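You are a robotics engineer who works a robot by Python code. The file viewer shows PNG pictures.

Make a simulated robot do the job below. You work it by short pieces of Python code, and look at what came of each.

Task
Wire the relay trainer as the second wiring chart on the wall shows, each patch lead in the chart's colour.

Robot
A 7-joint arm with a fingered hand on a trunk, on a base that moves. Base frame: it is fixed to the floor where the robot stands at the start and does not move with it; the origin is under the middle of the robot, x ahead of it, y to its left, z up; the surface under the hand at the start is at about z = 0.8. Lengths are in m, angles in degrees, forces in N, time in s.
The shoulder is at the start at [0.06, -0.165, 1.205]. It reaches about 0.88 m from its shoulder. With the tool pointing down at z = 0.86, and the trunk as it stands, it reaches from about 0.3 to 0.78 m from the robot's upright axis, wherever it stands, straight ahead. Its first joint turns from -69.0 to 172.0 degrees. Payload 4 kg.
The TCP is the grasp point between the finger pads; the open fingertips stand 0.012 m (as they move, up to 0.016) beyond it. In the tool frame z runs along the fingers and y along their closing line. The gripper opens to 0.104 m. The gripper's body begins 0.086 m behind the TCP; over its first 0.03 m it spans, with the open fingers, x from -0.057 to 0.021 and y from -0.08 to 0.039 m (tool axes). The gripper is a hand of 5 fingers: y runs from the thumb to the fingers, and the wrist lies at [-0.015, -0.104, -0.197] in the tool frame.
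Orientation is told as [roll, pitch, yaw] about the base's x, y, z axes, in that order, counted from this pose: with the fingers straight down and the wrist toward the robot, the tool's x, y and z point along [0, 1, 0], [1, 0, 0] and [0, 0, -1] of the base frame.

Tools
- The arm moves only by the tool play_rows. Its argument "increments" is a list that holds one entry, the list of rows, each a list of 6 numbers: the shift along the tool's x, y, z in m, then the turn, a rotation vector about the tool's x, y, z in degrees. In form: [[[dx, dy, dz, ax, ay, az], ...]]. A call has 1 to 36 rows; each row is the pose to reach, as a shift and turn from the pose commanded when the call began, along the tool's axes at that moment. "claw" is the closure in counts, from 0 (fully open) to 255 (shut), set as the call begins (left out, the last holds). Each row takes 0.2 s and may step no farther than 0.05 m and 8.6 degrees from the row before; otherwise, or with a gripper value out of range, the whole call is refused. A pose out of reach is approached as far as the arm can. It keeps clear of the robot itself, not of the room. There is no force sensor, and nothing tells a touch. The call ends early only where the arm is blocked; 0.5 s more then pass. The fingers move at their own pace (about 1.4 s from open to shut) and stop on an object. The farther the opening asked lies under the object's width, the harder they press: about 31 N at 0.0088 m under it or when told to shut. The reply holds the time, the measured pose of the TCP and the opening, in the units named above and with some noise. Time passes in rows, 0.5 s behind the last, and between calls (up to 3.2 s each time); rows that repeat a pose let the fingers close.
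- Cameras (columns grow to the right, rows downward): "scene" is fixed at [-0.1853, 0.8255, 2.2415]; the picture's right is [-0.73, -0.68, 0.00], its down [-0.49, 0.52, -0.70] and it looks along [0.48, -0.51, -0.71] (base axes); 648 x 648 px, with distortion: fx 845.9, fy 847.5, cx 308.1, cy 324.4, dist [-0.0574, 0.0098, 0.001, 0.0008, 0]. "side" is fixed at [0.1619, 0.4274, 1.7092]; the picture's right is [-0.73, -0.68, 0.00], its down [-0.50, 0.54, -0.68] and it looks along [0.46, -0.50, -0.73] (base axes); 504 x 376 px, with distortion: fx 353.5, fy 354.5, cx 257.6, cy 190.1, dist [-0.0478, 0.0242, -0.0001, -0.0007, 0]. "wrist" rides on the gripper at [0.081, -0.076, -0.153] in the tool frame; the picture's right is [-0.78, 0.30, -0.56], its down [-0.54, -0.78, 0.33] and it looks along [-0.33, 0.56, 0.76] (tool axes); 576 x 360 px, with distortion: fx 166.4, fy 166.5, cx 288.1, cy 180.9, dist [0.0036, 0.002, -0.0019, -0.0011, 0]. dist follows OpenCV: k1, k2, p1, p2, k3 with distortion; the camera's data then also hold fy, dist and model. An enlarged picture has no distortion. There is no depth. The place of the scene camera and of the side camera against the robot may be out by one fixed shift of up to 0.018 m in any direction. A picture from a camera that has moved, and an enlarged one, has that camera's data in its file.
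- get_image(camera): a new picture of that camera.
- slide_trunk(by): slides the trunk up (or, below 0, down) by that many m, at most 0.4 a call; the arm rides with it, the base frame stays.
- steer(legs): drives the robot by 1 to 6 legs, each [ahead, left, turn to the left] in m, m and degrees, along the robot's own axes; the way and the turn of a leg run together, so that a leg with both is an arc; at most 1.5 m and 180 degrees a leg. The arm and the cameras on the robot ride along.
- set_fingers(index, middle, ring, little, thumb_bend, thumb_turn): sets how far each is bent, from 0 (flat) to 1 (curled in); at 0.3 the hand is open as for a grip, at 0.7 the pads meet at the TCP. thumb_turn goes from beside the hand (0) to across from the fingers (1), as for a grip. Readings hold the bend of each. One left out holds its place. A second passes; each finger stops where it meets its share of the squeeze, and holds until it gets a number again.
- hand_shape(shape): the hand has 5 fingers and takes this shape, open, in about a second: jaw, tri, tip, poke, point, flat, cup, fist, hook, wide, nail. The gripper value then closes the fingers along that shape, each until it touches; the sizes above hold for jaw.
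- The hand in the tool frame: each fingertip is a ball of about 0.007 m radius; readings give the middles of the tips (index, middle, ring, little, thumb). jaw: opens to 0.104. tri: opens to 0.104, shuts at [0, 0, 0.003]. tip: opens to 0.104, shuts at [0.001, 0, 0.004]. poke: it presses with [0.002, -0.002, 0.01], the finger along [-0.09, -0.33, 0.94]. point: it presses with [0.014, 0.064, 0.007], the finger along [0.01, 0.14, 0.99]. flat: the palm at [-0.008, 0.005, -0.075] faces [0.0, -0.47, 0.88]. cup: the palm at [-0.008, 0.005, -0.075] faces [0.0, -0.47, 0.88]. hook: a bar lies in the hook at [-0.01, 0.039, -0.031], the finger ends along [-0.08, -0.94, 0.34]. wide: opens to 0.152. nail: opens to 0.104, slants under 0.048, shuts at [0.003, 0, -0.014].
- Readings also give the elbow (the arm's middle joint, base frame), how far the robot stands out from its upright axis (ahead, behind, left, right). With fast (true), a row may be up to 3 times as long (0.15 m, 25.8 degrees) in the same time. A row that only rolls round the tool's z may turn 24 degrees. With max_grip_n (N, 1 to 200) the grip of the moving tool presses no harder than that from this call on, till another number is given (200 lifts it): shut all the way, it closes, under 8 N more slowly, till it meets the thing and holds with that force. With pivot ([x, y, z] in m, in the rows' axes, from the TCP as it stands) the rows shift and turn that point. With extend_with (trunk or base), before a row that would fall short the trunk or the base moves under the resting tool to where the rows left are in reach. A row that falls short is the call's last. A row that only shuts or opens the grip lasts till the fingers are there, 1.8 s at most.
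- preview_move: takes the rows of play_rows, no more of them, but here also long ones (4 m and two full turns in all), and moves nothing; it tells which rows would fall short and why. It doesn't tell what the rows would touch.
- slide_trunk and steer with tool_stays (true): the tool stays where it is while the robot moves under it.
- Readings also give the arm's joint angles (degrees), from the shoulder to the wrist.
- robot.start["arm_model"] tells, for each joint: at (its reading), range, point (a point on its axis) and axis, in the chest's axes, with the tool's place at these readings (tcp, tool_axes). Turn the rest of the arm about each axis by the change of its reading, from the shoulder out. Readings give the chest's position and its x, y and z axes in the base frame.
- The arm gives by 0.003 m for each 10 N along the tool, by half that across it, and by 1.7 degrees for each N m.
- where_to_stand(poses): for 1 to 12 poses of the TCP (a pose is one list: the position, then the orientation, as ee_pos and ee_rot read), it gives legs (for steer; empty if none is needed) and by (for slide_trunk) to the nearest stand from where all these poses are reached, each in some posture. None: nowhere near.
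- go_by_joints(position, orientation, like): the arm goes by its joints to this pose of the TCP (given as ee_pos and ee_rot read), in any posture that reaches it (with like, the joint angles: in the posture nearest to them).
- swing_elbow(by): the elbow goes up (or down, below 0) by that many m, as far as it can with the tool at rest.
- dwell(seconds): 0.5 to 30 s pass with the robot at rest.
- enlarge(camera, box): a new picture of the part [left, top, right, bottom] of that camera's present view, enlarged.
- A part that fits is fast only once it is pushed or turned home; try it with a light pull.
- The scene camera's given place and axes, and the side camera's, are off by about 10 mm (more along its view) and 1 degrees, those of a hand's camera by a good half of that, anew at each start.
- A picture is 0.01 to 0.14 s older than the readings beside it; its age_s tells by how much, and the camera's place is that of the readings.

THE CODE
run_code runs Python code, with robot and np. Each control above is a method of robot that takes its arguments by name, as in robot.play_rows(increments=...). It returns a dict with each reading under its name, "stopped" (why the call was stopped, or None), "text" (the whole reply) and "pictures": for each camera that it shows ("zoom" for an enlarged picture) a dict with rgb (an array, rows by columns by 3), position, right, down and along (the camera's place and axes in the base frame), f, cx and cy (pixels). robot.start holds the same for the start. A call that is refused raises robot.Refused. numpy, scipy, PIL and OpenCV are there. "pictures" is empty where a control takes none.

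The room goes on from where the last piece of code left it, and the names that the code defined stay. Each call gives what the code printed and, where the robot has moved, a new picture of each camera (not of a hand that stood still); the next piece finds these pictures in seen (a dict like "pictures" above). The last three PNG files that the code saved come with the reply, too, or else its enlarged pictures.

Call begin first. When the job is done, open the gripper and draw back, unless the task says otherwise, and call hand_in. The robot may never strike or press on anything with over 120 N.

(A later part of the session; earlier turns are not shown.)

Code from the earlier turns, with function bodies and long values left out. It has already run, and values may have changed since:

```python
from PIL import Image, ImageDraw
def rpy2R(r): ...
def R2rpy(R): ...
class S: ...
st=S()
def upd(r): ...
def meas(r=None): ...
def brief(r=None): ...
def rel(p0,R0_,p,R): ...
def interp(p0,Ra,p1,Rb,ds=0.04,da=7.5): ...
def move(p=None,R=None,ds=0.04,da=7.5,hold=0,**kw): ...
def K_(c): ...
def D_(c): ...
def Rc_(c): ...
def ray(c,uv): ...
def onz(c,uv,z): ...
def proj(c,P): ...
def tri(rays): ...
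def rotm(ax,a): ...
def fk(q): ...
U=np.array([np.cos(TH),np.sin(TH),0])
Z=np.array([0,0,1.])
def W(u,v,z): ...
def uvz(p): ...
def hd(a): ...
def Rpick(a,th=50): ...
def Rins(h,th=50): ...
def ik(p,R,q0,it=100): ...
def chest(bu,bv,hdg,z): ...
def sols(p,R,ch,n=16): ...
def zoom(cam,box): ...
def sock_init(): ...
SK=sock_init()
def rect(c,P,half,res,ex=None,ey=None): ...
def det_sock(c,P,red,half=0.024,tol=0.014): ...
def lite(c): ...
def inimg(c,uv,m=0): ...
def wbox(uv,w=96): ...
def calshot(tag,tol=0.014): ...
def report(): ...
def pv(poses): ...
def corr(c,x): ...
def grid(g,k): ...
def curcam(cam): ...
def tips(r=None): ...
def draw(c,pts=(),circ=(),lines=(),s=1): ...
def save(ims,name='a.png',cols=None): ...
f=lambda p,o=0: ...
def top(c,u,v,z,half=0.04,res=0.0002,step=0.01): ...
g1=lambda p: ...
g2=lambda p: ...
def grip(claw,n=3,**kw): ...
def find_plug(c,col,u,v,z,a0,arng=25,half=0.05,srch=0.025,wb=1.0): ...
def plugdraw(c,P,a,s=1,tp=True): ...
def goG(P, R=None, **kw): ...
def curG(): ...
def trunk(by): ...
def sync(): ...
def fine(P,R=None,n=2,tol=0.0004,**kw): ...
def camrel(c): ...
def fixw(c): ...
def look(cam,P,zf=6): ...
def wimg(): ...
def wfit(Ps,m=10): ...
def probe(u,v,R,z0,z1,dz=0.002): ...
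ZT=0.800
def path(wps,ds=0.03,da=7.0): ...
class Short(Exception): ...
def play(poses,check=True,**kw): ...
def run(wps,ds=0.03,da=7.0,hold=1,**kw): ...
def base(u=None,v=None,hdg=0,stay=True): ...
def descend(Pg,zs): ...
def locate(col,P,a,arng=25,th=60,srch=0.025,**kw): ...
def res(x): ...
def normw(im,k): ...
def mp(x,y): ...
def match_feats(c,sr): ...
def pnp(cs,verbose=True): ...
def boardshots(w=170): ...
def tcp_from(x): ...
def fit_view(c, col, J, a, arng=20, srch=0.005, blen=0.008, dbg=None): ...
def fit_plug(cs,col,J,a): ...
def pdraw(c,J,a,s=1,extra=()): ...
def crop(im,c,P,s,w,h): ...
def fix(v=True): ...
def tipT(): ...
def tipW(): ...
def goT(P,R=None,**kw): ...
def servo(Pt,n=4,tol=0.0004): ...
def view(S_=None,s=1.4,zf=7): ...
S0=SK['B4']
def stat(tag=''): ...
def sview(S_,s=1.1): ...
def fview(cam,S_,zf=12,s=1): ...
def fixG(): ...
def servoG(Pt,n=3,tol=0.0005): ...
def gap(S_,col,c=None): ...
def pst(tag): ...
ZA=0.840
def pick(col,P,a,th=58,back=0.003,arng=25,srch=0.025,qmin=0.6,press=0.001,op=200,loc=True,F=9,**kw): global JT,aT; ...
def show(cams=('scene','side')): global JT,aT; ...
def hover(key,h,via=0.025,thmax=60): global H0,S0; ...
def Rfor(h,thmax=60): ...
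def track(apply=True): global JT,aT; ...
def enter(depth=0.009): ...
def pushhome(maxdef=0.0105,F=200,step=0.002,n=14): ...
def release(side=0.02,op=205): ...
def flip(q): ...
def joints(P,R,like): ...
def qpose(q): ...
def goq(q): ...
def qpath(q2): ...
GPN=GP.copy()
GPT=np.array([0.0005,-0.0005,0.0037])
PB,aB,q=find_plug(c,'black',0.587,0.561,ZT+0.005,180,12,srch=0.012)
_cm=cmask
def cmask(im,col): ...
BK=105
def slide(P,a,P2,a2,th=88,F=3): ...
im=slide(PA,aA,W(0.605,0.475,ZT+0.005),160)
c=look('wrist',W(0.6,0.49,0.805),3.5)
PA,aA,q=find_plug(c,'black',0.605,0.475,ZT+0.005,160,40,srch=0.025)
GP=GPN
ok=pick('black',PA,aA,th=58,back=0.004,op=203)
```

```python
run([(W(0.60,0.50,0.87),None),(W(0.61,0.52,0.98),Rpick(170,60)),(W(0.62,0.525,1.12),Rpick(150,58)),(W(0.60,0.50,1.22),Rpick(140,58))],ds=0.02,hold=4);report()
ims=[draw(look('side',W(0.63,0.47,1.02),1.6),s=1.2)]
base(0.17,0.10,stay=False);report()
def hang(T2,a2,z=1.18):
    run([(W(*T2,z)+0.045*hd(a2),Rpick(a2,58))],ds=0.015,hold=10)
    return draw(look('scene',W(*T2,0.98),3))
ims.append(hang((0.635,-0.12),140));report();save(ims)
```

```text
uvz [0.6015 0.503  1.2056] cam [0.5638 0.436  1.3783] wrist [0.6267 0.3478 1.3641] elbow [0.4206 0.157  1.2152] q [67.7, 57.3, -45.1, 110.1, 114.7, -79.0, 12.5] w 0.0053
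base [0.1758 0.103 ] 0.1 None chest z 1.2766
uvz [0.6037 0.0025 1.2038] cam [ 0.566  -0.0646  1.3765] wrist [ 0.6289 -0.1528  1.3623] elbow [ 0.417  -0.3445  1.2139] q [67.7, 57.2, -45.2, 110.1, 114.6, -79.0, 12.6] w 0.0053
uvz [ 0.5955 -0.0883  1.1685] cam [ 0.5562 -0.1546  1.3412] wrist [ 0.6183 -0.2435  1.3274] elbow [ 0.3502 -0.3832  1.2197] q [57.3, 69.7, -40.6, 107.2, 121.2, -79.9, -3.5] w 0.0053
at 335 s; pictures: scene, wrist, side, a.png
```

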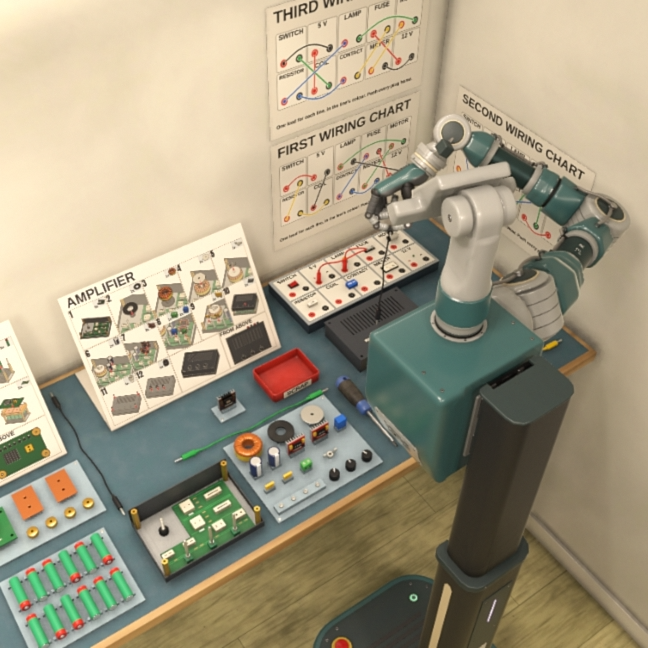

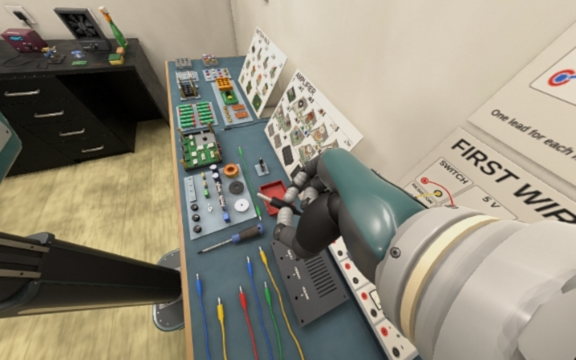

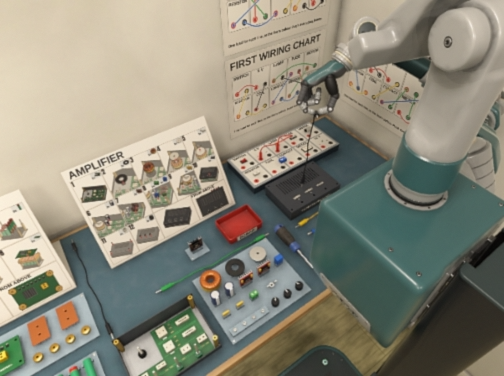

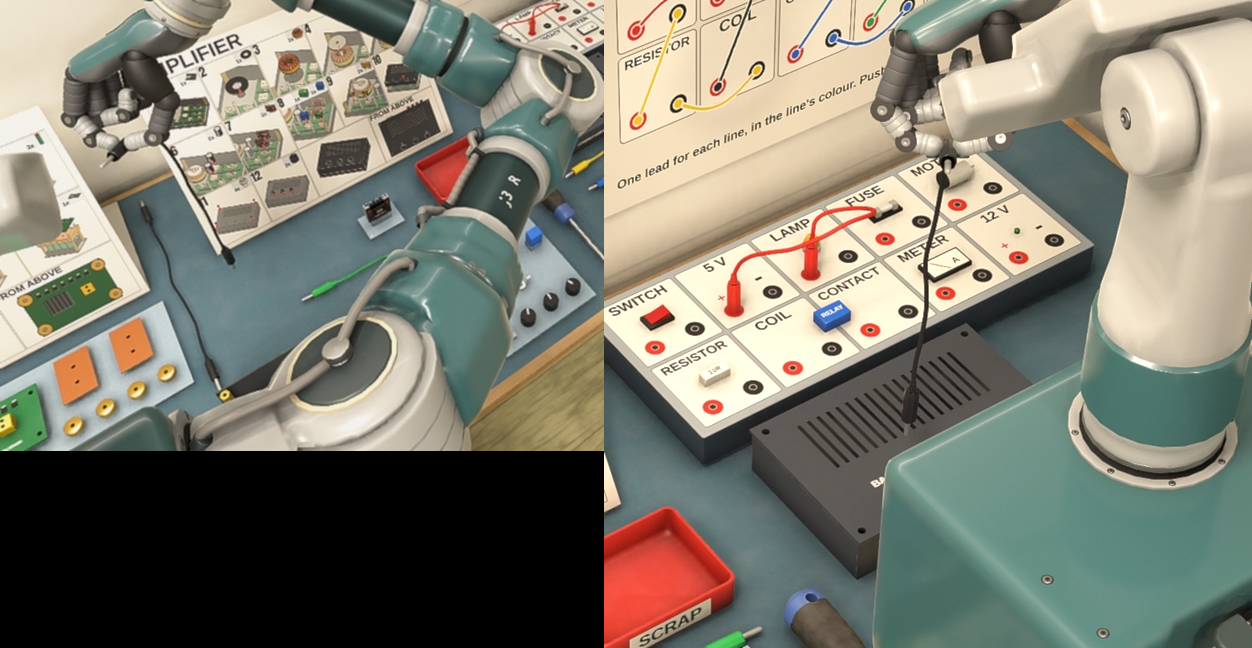

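```python
def lay(T2,a2):
    R=Rpick(a2,58);G0=W(*T2,0)+0.045*hd(a2);d=-hd(a2)
    run([(G0+1.145*Z+0.003*d,R),(G0+1.125*Z+0.04*d,R),(G0+1.07*Z+0.095*d,R),(G0+1.01*Z+0.13*d,R)],ds=0.012)
lay((0.635,-0.12),140);ims=[draw(look('scene',W(0.68,-0.15,0.9),4),s=0.6)]
run([(W(0.74,-0.13,0.96),Rpick(160,75)),(W(0.765,-0.09,0.915),Rins(0,15))],da=6,hold=2);report()
ims+=show();save(ims)
```

```text
uvz [ 0.7728 -0.0893  0.9025] cam [ 0.6546 -0.1657  1.0287] wrist [ 0.7357 -0.1942  1.0961] elbow [ 0.4274 -0.2942  1.1169] q [48.0, 44.6, -51.5, 76.0, 93.3, -64.0, -81.2] w 0.005
pnp n 32 / 32 med 0.12 dt mm [-2.3  1.3 -0.1] dr [ 0.08  0.39 -0.05] sd mm [0.33 0.27 0.18]
fit q [1.55, 1.08, 1.16] res mm [0.06 0.03 0.03] ang res [ 0. -0.  0.]
JT [ 0.0198  0.     -0.0042] theta 73.2 yaw 1.9 lever 18.9 off [-1.4 -0.1  4.5] w 0.005
at 343 s; pictures: scene, wrist, side, a.png
```

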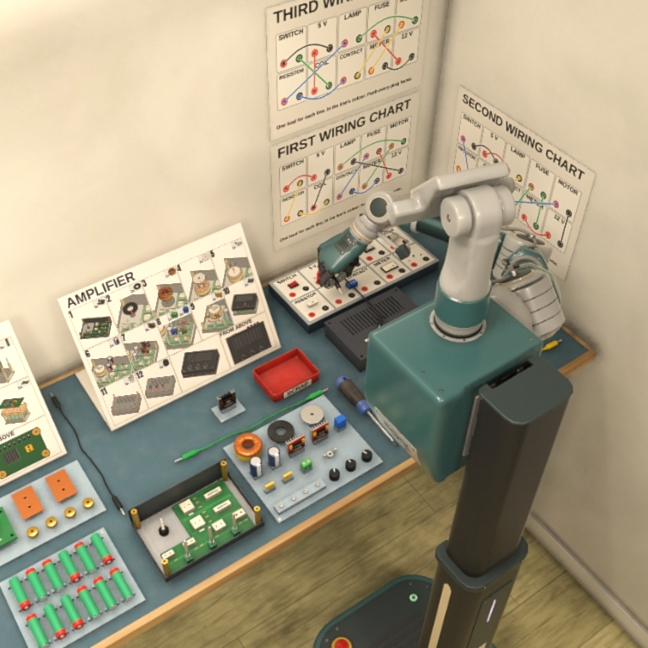

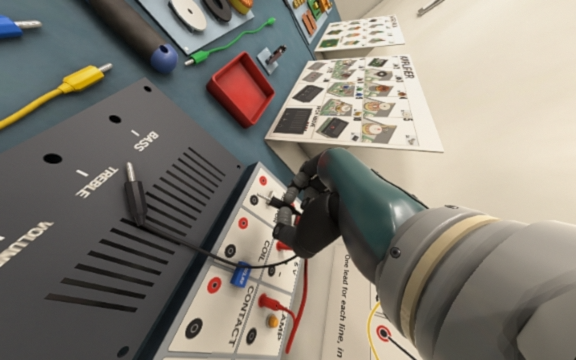

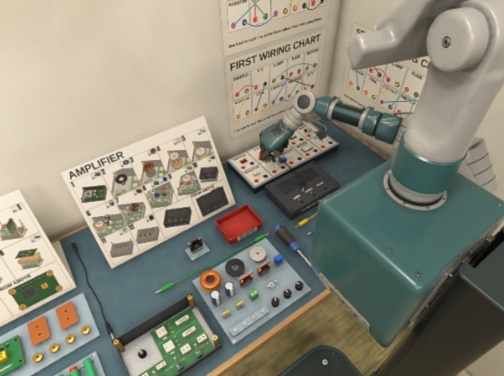

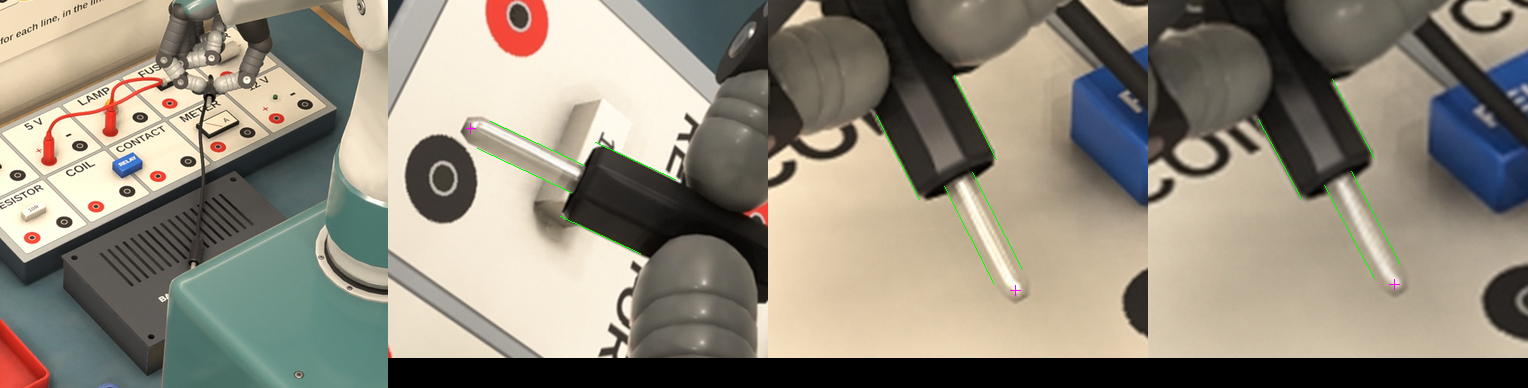

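```python
def servo(Pt,n=5,tol=0.0005):
    for i in range(n):
        fix(i==0);e=Pt-tipW();print(' servo err mm',(uvz(e)*1000).round(1))
        if np.linalg.norm(e[:2])<tol and abs(e[2])<0.001 or i==n-1: break
        move(st.p+e*(1 if np.linalg.norm(e)>0.002 else 0.65),hold=2)
    return e
def hover(key,h,app=None,pre=0.07,zpre=0.03,zin=0.016,thmax=57):
    global S0,H0
    S0=SK[key];H0=h;Ri=Rfor(h,thmax);d=U if app is None else hd(app)
    goT(S0+zpre*Z-pre*d,Ri,da=6);goT(S0+zin*Z-0.7*pre*d,ds=0.01);goT(S0+zin*Z,ds=0.008);goT(S0+0.008*Z,ds=0.006);report()
    fix();track();servo(S0+0.003*Z)
    return view(S0,1.5)
im=hover('B3',-72,pre=0.08,zpre=0.035);save([im,draw(look('scene',S0+0.03*Z,4))])
```

```text
uvz [ 0.8595 -0.162   0.8719] cam [ 0.7341 -0.0216  0.8898] wrist [ 0.7153 -0.0442  0.9951] elbow [ 0.4376 -0.2073  1.0436] q [39.2, 26.3, -52.2, 72.7, -17.4, -64.3, 12.9] w 0.004
pnp n 57 / 57 med 0.09 dt mm [-0.9 -1.1 -0.2] dr [0.06 0.27 0.09] sd mm [0.06 0.04 0.04]
track q 1.41 pitch,yaw [-1.2 -0.1] ty,tn,slip mm [-0.1  0.1  0.3]
pnp n 57 / 57 med 0.09 dt mm [-0.9 -1.1 -0.2] dr [0.06 0.27 0.09] sd mm [0.06 0.04 0.04]
 servo err mm [ 0.1 -0.6 -4.2]
 servo err mm [0.6 0.1 1.7]
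 servo err mm [-0.2  0.9  0.5]
 servo err mm [-0.5  0.9  0.5]
 servo err mm [-1.4 -0.2 -0.9]
at 353 s; pictures: scene, wrist, side, a.png
```

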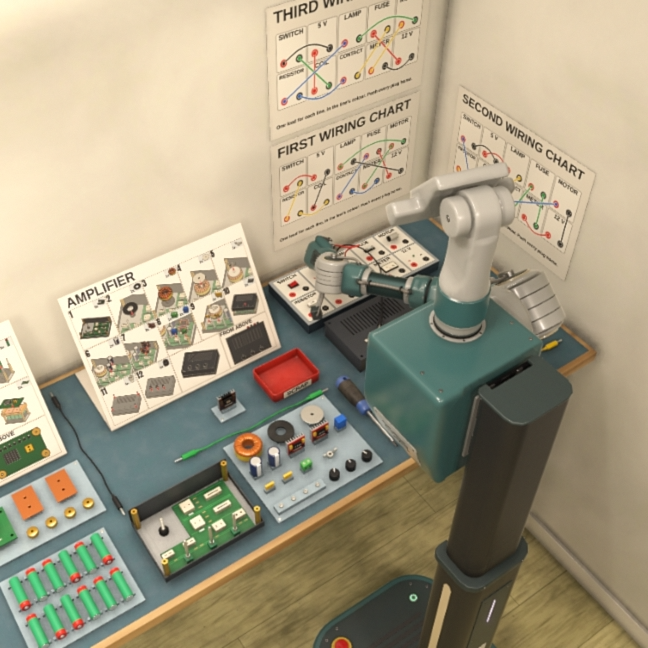

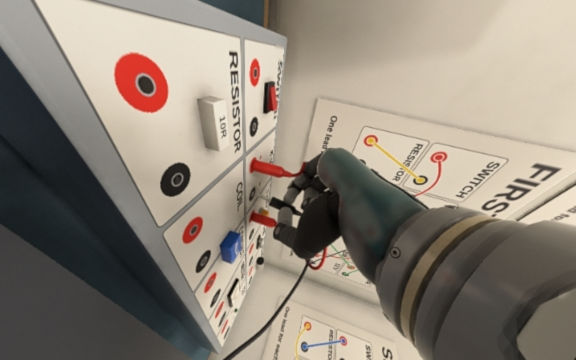

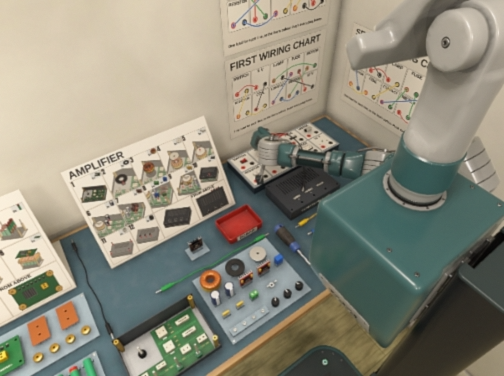

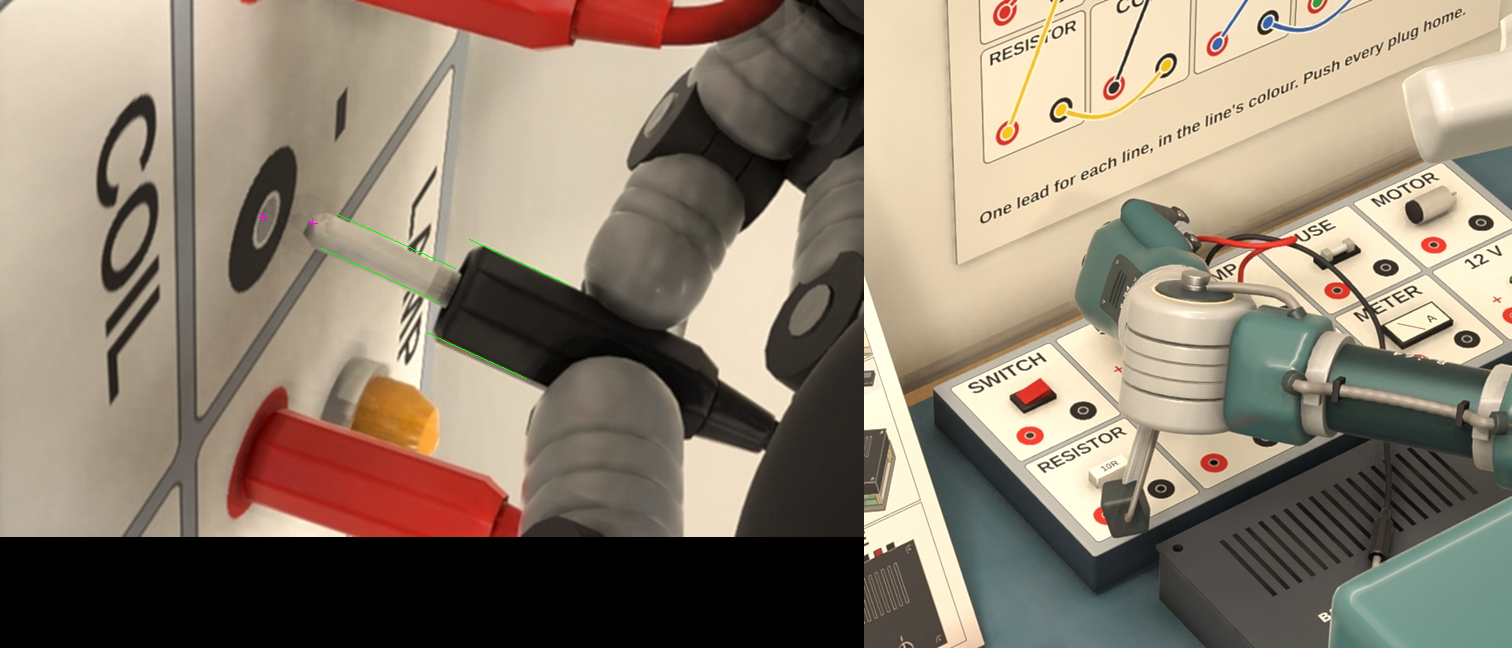

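```python
def servo(Pt,n=10,tol=0.0006):
    es=[]
    for i in range(n):
        fix(i==0);e=Pt-tipW();es.append((uvz(e)*1000).round(1).tolist())
        if np.linalg.norm(e[:2])<tol and abs(e[2])<0.0012 or i==n-1: break
        move(st.p+e*(0.9 if np.linalg.norm(e)>0.002 else 0.6),hold=1)
    print(' servo',es);return e
servo(S0+0.002*Z);ims=[view(S0,1.2)]
g=enter();ims.append(sview(S0,1.2));save(ims)
```

```text
pnp n 58 / 58 med 0.11 dt mm [-2.7 -1.6 -0.5] dr [0.06 0.28 0.04] sd mm [0.05 0.04 0.04]
 servo [[-1.4, -0.2, -1.9], [-0.2, -0.7, -0.5], [0.5, -0.2, 0.8]]
entered: gap 9.2 G-S [-0.9  4.5 28.2] cmd-meas [-0.7  0.8 -0.6] 0.0042
at 357 s; pictures: scene, wrist, side, a.png
```

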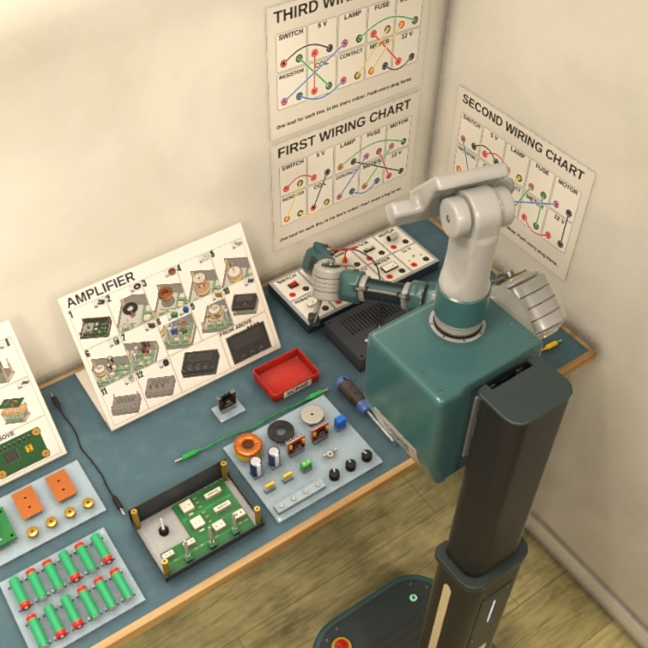

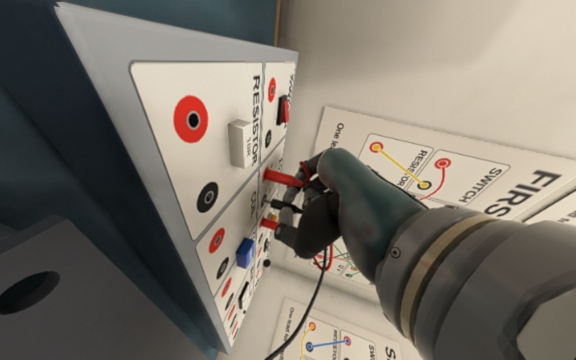

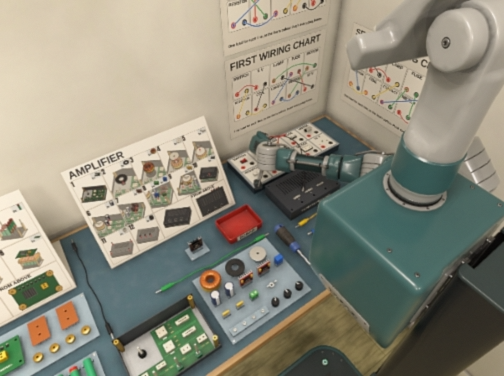

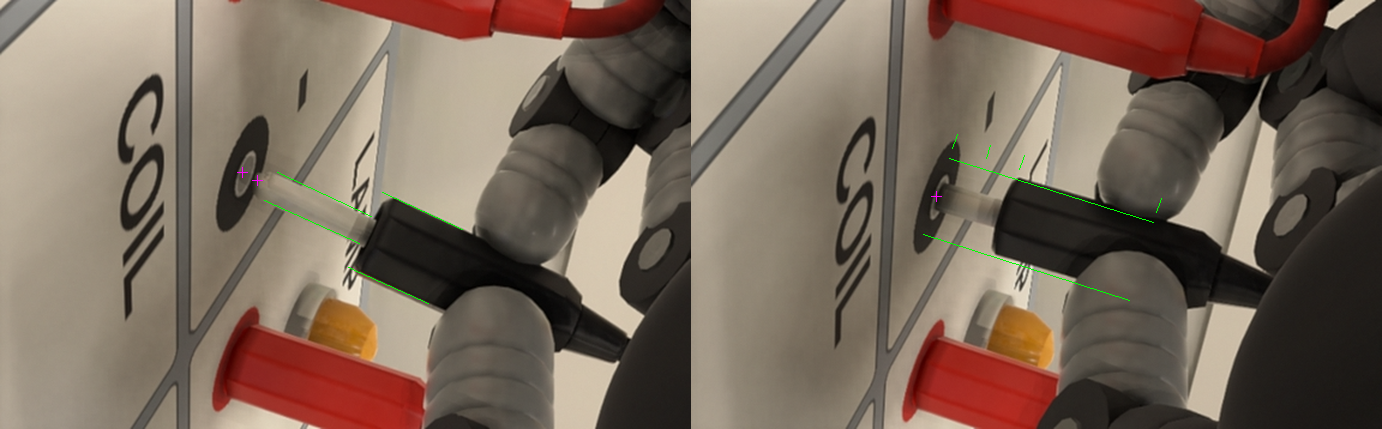

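```python
def gap(S_,col,c=None):
    c=c or corr(look('wrist',S_+0.016*Z,7),st.x);n=np.cross(Z,S_-c['position']);n/=np.linalg.norm(n)
    im,Gd=rect(c,S_+0.015*Z,(0.02,0.012),0.0001,Z,n);m=cmask(im,col);t=(Gd[:,0]-S_)@n;z=(Gd[0]-S_)@Z
    pr=m[(np.abs(t)>0.0025)&(np.abs(t)<0.004)].mean(0)
    zg=(fixG()-S_)[2];i=np.argmin(np.abs(z-max(zg-0.011,0.004)))
    st.gapok=pr[i]>0.5
    while i>0 and pr[i]>0.3:i-=1
    g=z[i];sel=(z>max(g,0.001)+0.0015)&(z<max(g,0.001)+0.005);pl=m[:,sel].mean(1);w=pl.sum()*0.0001
    st.lat=None
    if 0.0095<w<0.0125 and st.gapok:
        off=(pl*t).sum()/pl.sum();st.lat=n*off*(zg+0.004)/(z[sel].mean()+0.004)
    return g,im
def pushhome(maxdef=0.0105,F=200,step=0.002,n=16):
    grip(255,2,max_grip_n=F);fix(False);home=False;log=[]
    for i in range(n):
        g,im=gap(S0,st.col);d=uvz(st.p-meas()[0]);gs=uvz(fixG()-S0)
        log.append('%.1f/%.1f/%.1f%s'%(g*1000,gs[2]*1000,d[2]*1000,'' if st.lat is None else '/L%.1f'%(np.linalg.norm(st.lat)*1000)))
        if g<0.0012 and st.gapok: home=True;break
        if d[2]<-maxdef or gs[2]<0.0125 or st.last['grip_width']<0.0005: break
        cl=0 if st.lat is None or g<0.0055 else -0.6*st.lat*min(1,0.0015/np.linalg.norm(st.lat))
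        move(st.p-(0.003 if g>0.008 else step)*Z+cl,hold=1);fix(False)
    print(' push gap/Gz/defl',log,'G-S',(gs*1000).round(1),'w',st.last['grip_width'])
    d=uvz(st.p-meas()[0])
    if home and d[2]>-0.004:
        move(st.p-(0.004+d[2])*Z,hold=1);d=uvz(st.p-meas()[0])
    move(st.p-(d[2]+0.0005)*Z,hold=1);fix(False)
    return home
home=pushhome();print(home);save([sview(S0,1.4),draw(wimg(),s=1.4)])
```

```text
push gap/Gz/defl ['8.8/27.3/-0.4/L1.4', '8.1/26.5/-2.5/L0.8', '6.6/25.0/-5.2/L1.0', '6.5/24.9/-7.0/L0.9', '5.6/23.5/-6.8/L0.7', '4.6/22.6/-7.3/L0.7', '-5.0/18.0/-5.2/L0.5'] G-S [-2.4  4.5 18. ] w 0.0015
True
at 362 s; pictures: scene, wrist, side, a.png
```

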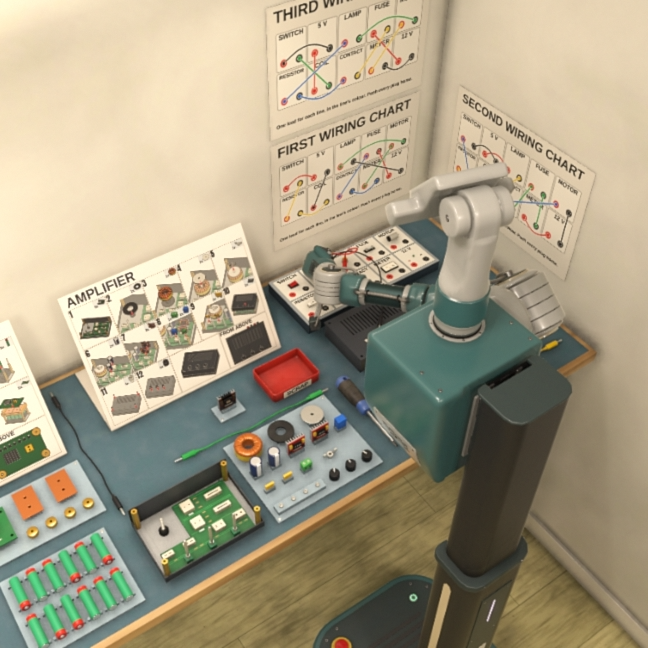

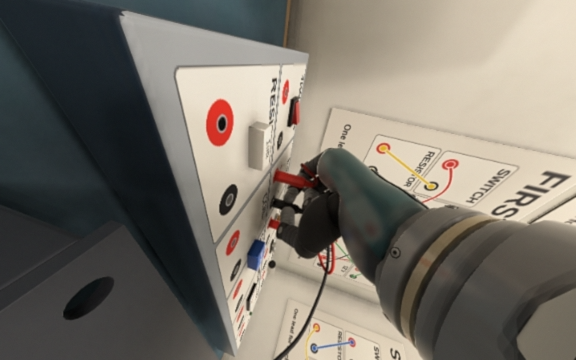

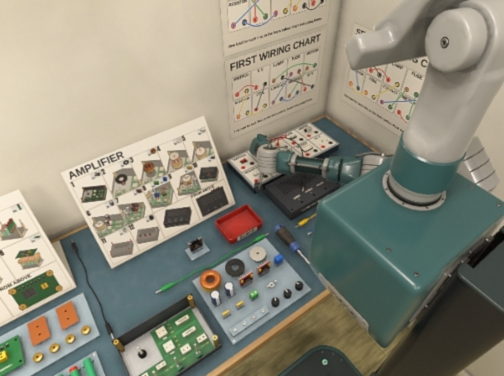

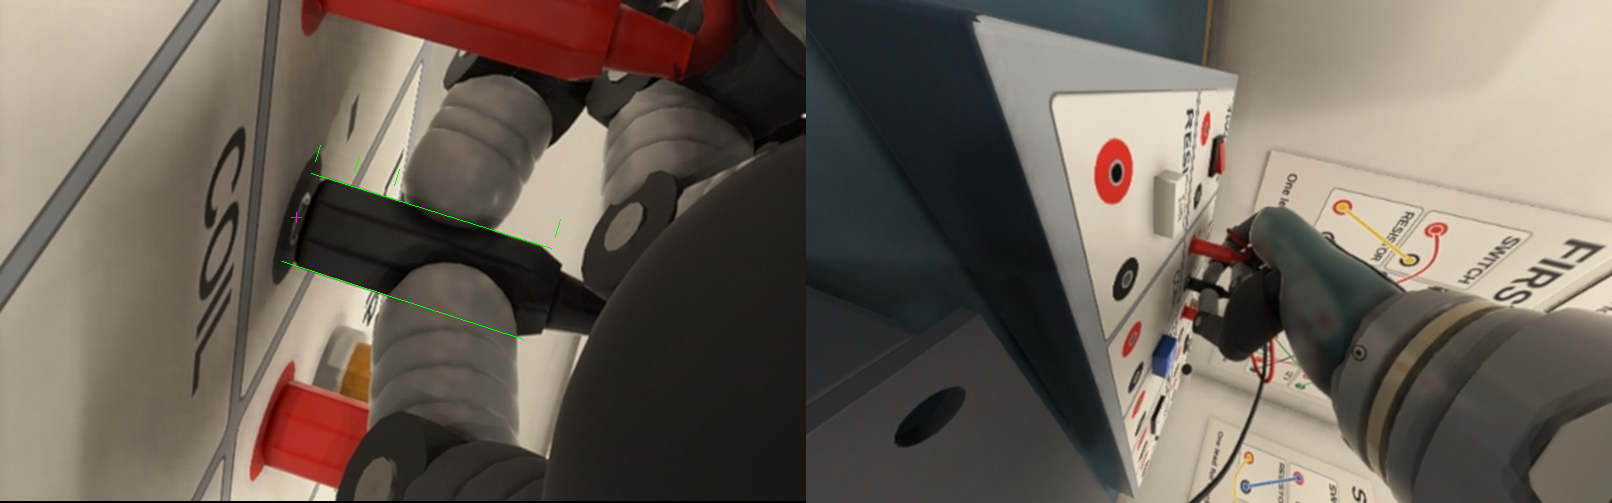

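```python
def gview(S_,cam='wrist'):
    c=corr(look('wrist',S_+0.016*Z,7),st.x) if cam=='wrist' else look(cam,S_+0.016*Z,12);n=np.cross(Z,S_-c['position']);n/=np.linalg.norm(n)
    im,Gd=rect(c,S_+0.018*Z,(0.012,0.024),0.00012,-n,-Z);im=Image.fromarray(im);d=ImageDraw.Draw(im)
    for z in [0,0.005,0.0305]:
        y=(im.height-1)/2-(z-0.018)/0.00012;d.line([0,y,30,y],fill=(0,255,0));d.line([im.width-30,y,im.width,y],fill=(0,255,0))
    return im
ims=[gview(S0)]
for dz in [-0.004,-0.003,0.006]:
    move(st.p+dz*Z,hold=1);fix(False);print((uvz(fixG()-S0)*1000).round(1),(uvz(st.p-meas()[0])*1000).round(1));ims.append(gview(S0))
grip(205,4);fix(False);ims.append(gview(S0));ims.append(gview(SK['B2']));ims.append(gview(SK['B4']))
save(ims)
```

```text
[-2.8  4.1 17.9] [-1.8 -1.9 -4.5]
[-2.6  4.1 17.1] [-2.  -1.2 -6.2]
[-2.7  4.1 17. ] [-1.7 -1.2 -0.3]
at 366 s; pictures: scene, wrist, side, a.png
```

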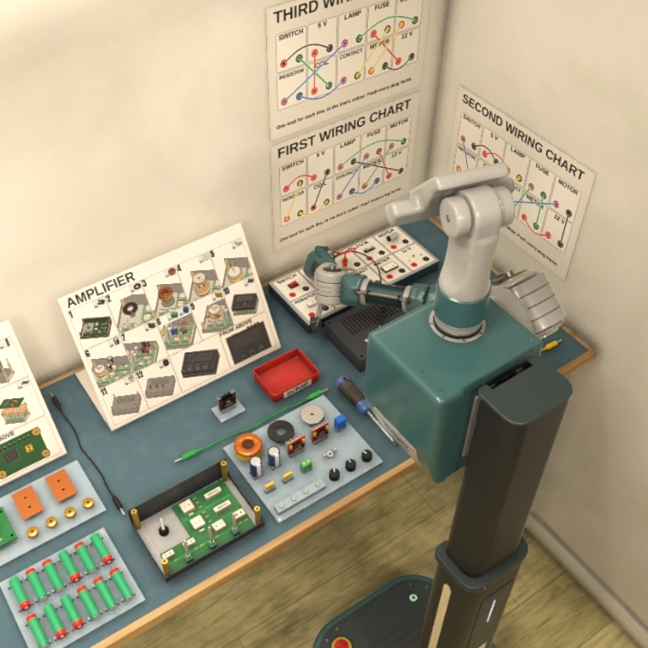

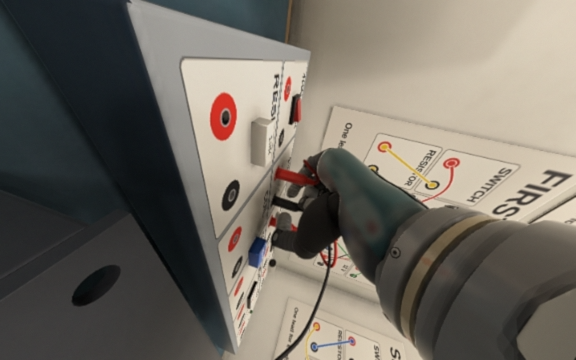

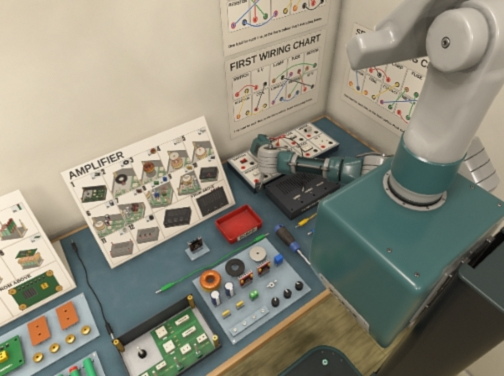

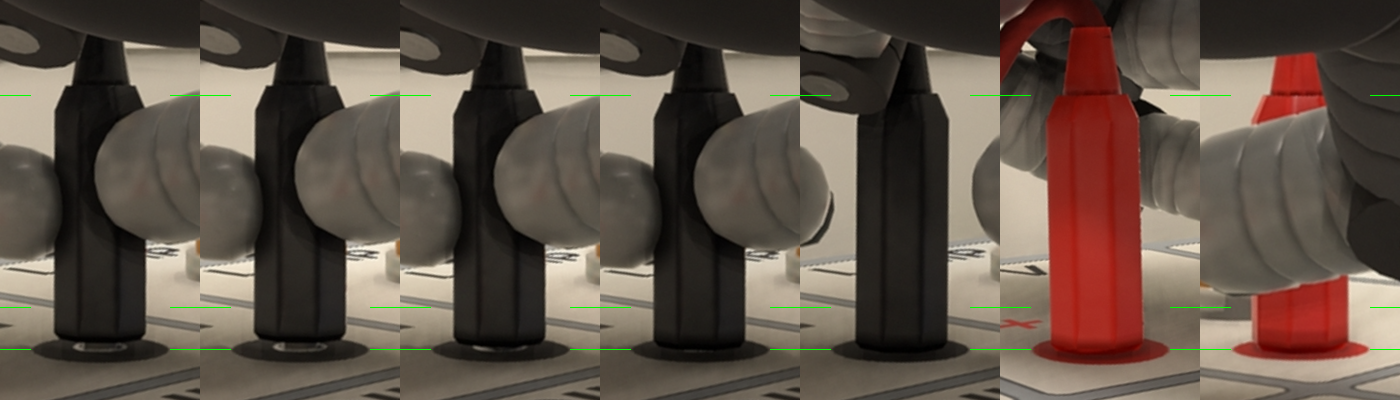

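```python
def pushhome(maxdef=0.0105,F=200,step=0.002,n=16,fin=0.007):
    grip(255,2,max_grip_n=F);fix(False);home=False;log=[]
    for i in range(n):
        g,im=gap(S0,st.col);d=uvz(st.p-meas()[0]);gs=uvz(fixG()-S0)
        log.append('%.1f/%.1f/%.1f%s'%(g*1000,gs[2]*1000,d[2]*1000,'' if st.lat is None else '/L%.1f'%(np.linalg.norm(st.lat)*1000)))
        if g<0.0015 and st.gapok: home=True;break
        if d[2]<-maxdef or gs[2]<0.0125 or st.last['grip_width']<0.0003: break
        cl=0 if st.lat is None or g<0.0055 else -0.4*st.lat*min(1,0.0015/np.linalg.norm(st.lat))
        move(st.p-(0.003 if g>0.008 else step)*Z+cl,hold=1);fix(False)
    print(' push gap/Gz/defl',log,'G-S',(gs*1000).round(1),'w',st.last['grip_width'])
    d=uvz(st.p-meas()[0])
    if home and d[2]>-fin:
        move(st.p-(fin+d[2])*Z,hold=1);d=uvz(st.p-meas()[0])
    move(st.p-(d[2]+0.001)*Z,hold=1);fix(False)
    return home
def release2():
    g=curG();h=H0
    run([(g-0.008*hd(h)+0.012*Z,None),(g-0.018*hd(h)+0.03*Z,None),(g-0.06*hd(h)+0.045*Z,None),(g-0.08*hd(h)-0.04*U+0.07*Z,Rins(h,40))],ds=0.01)
release2();ims=[draw(look('scene',W(0.78,-0.12,0.87),4))]
run([(W(0.71,-0.12,0.94),Rpick(130,70))],da=7);report()
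c=wimg();ims.append(top(c,0.68,-0.14,0.845,(0.12,0.1),0.0004,0.02));save(ims)
```

```text
uvz [ 0.708  -0.1182  0.928 ] cam [ 0.6347 -0.1495  1.0994] wrist [ 0.6809 -0.2481  1.1075] elbow [ 0.3664 -0.2944  1.0618] q [27.4, 43.3, -19.5, 86.5, 80.7, -75.3, -22.6] w 0.0198
at 372 s; pictures: scene, wrist, side, a.png
```

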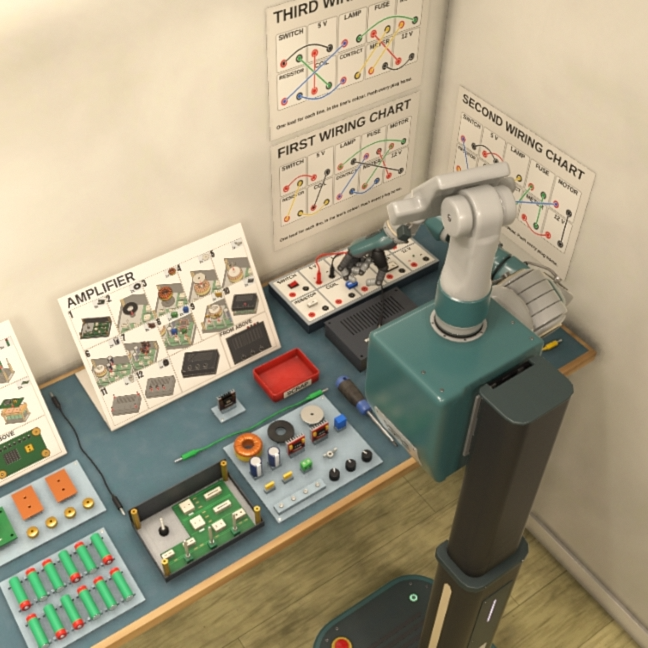

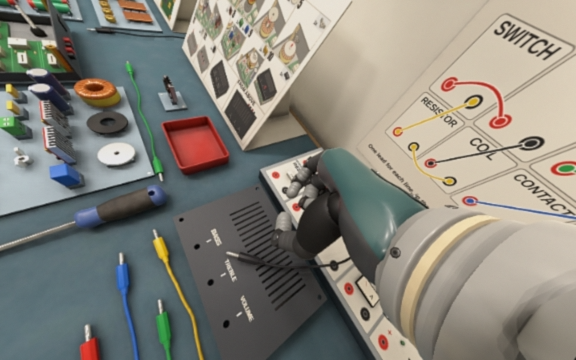

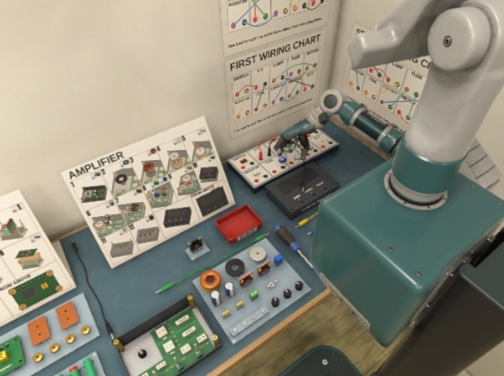

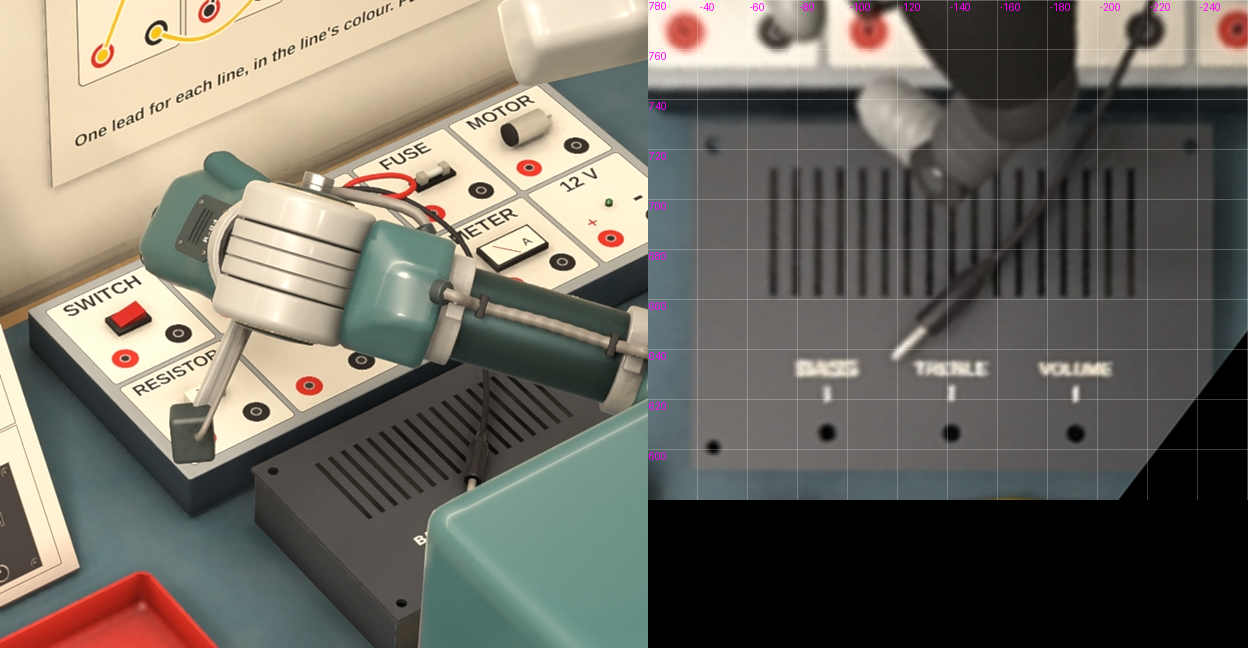

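```python
BK=75
P,a,q,c=locate('black',W(0.659,-0.141,ZA+0.005),133,15,58,0.008,wb=0.3)
save([plugdraw(c,P,a,1.5),top(c,*uvz(P),0.035,0.00015,0.005)])
```

```text
plug [ 0.6559 -0.1446  0.845 ] 122.0 0.27
at 373 s; pictures: scene, wrist, side, a.png
```

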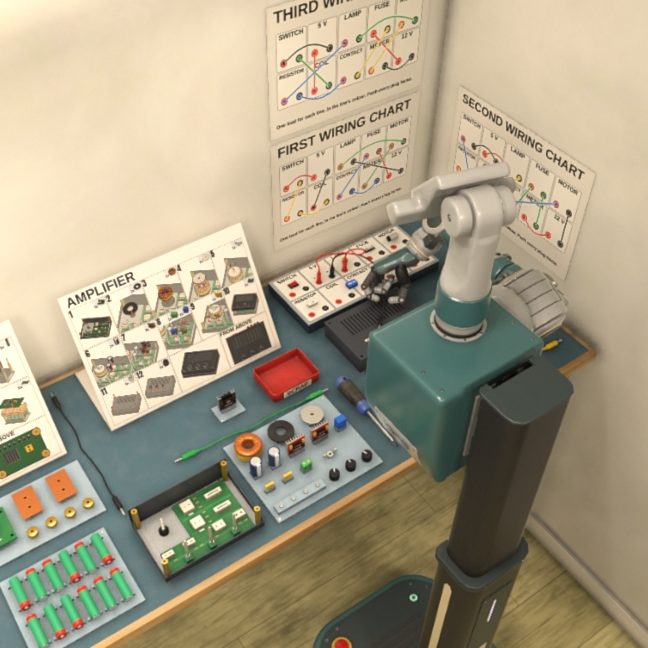

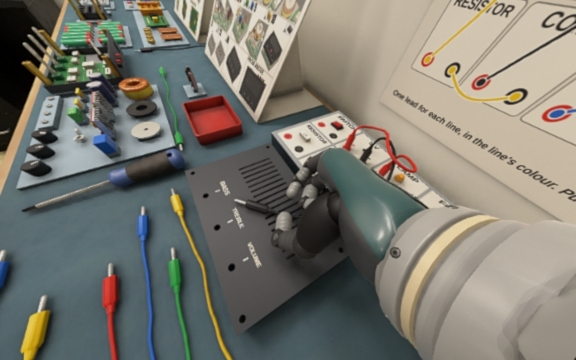

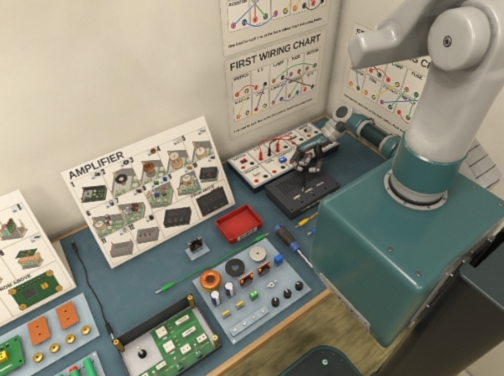

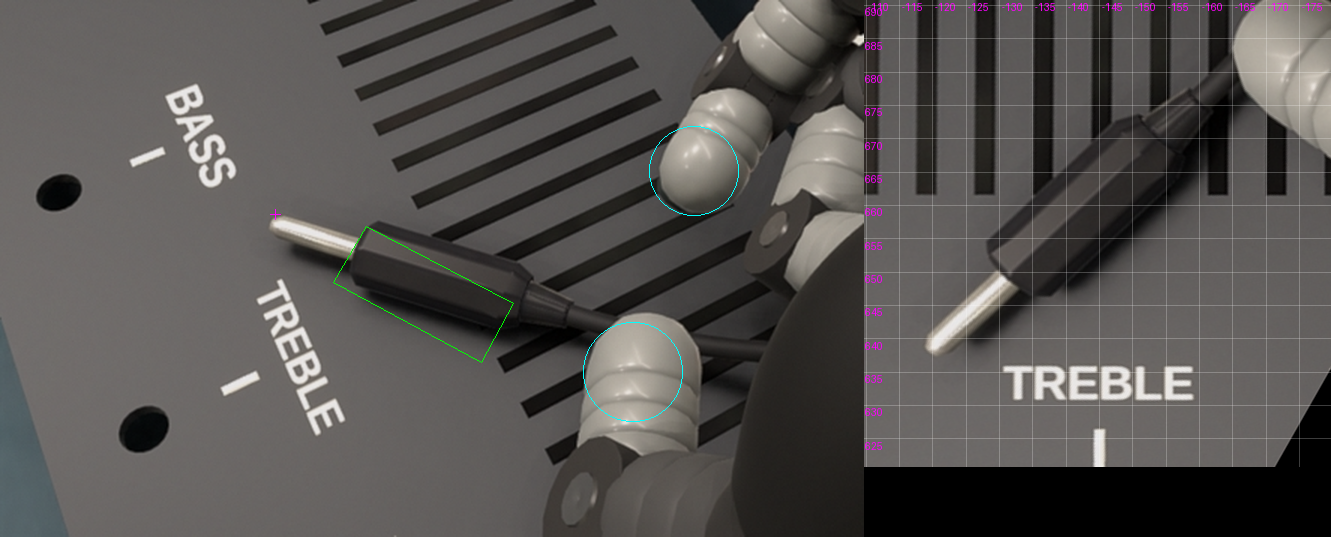

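```python
BK=105
ok=pick('black',W(0.660,-0.143,ZA+0.005),132.3,back=0.004,loc=False);ims=st.ims
if ok:
    run([(W(0.70,-0.13,0.89),None),(W(0.765,-0.07,0.91),Rins(0,15))],da=6,hold=2);report();ims+=show()
save(ims,cols=3)
```

```text
down: tips over axis [4.4577 5.1743]
widths 0.0073 0.0066 0.0061
uvz [ 0.7708 -0.0681  0.8985] cam [ 0.6525 -0.1435  1.0253] wrist [ 0.7336 -0.1711  1.0931] elbow [ 0.4205 -0.2475  1.0617] q [37.6, 33.6, -29.8, 77.2, 75.6, -75.7, -80.0] w 0.0061
pnp n 18 / 18 med 0.14 dt mm [-2.   1.7  1.4] dr [0.15 0.32 0.14] sd mm [0.45 0.37 0.24]
fit q [1.55, 1.43, 1.47] res mm [0.19 0.11 0.21] ang res [ 0. -0.  0.]
JT [ 0.0186  0.0002 -0.0017] theta 60.9 yaw -0.5 lever 19.7 off [-1.6  0.9  2.9] w 0.0061
at 384 s; pictures: scene, wrist, side, a.png
```

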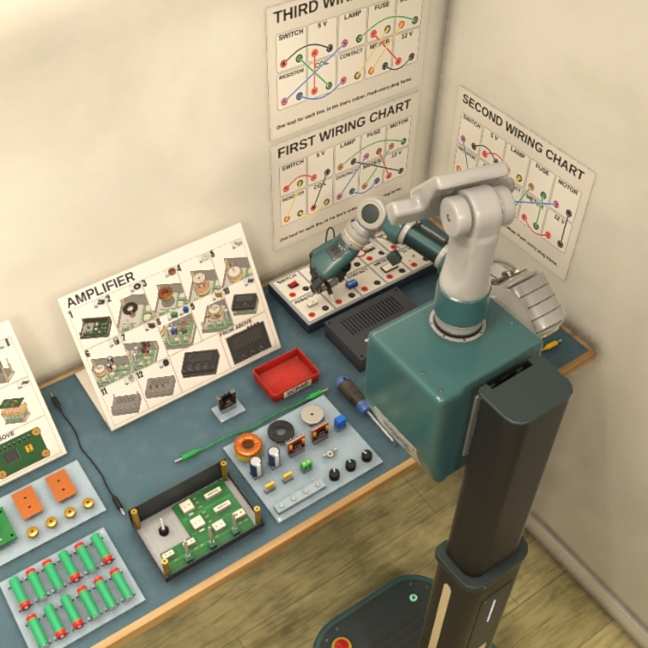

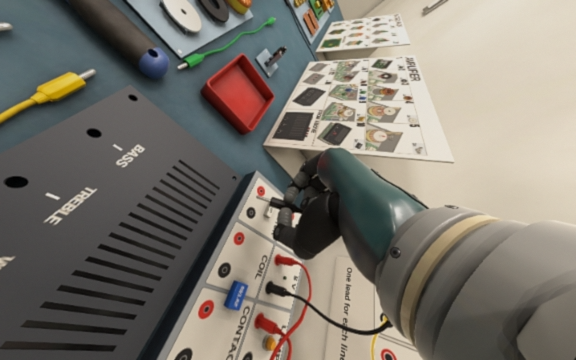

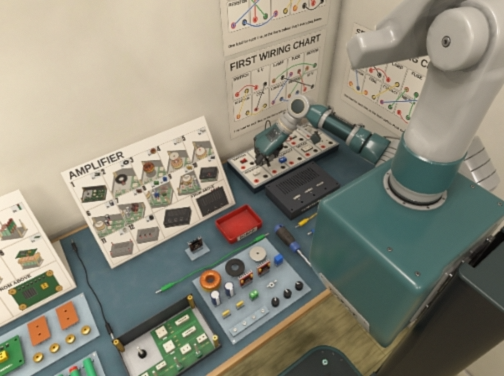

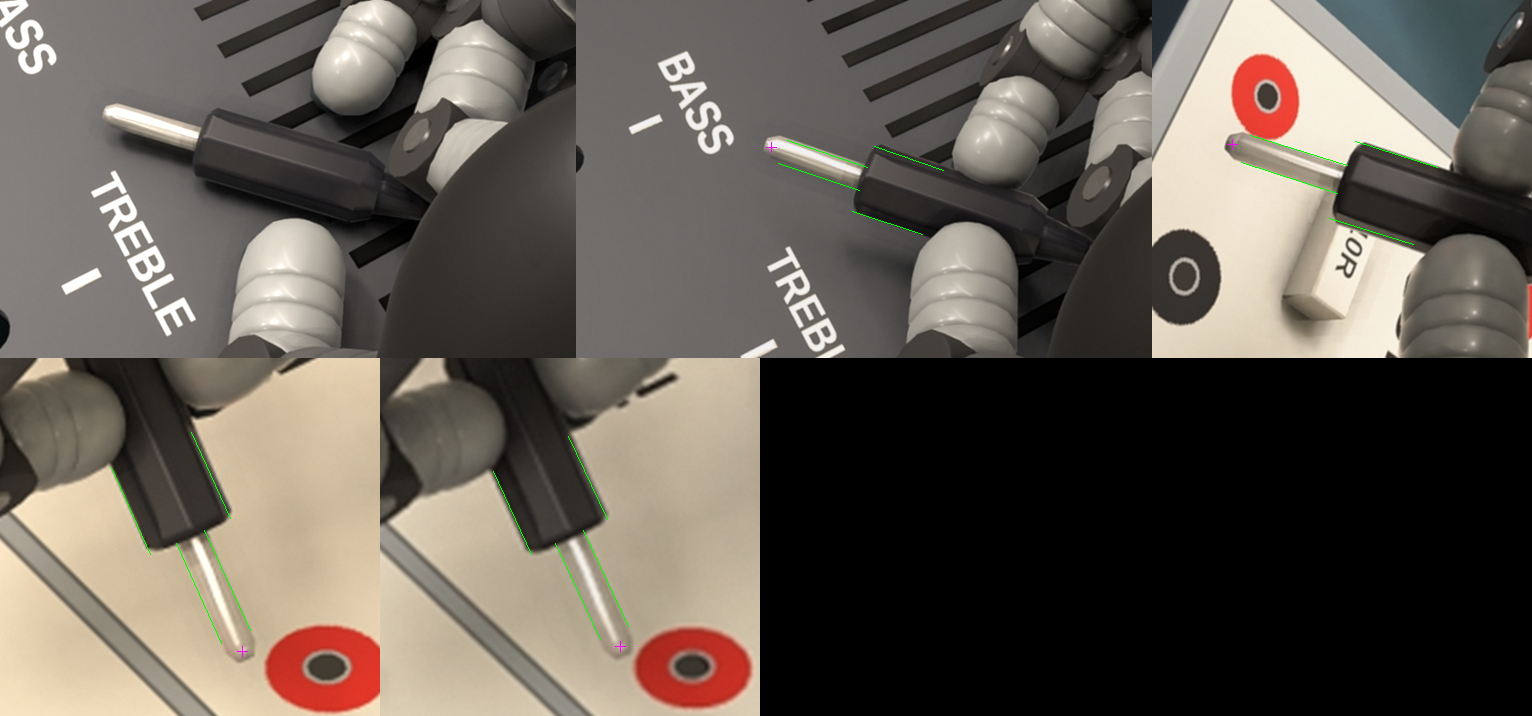

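```python
ims=[hover('B1',-35,pre=0.07,zpre=0.035)]
e=servo(S0+0.002*Z)
g=enter();ims.append(sview(S0,1.5));save(ims)
```

```text
uvz [ 0.8636 -0.076   0.8746] cam [ 0.6786 -0.0394  0.8884] wrist [ 0.6742 -0.0712  0.9928] elbow [ 0.365  -0.1659  0.9829] q [21.4, 18.8, -23.8, 82.5, 3.2, -33.1, -44.6] w 0.0054
pnp n 20 / 20 med 0.12 dt mm [-2.9 -2.4  1. ] dr [0.17 0.36 0.09] sd mm [0.1  0.08 0.08]
track q 1.47 pitch,yaw [-1.  -0.2] ty,tn,slip mm [-0.1  0.1  0.5]
pnp n 20 / 20 med 0.12 dt mm [-2.9 -2.4  1. ] dr [0.16 0.36 0.09] sd mm [0.1  0.08 0.08]
 servo [[-0.8, -0.8, -3.5], [-0.9, -0.1, -0.7], [-0.7, -0.1, 0.1], [-0.5, -0.4, 1.4], [0.0, -0.2, 0.6]]
pnp n 20 / 20 med 0.13 dt mm [-3.4 -0.8  1.1] dr [0.18 0.31 0.  ] sd mm [0.1  0.08 0.08]
 servo [[0.0, -0.2, -0.4]]
entered: gap 11.3 G-S [-4.1  1.2 30.9] cmd-meas [ 0.1 -2.5 -1.6] 0.0058
at 395 s; pictures: scene, wrist, side, a.png
```

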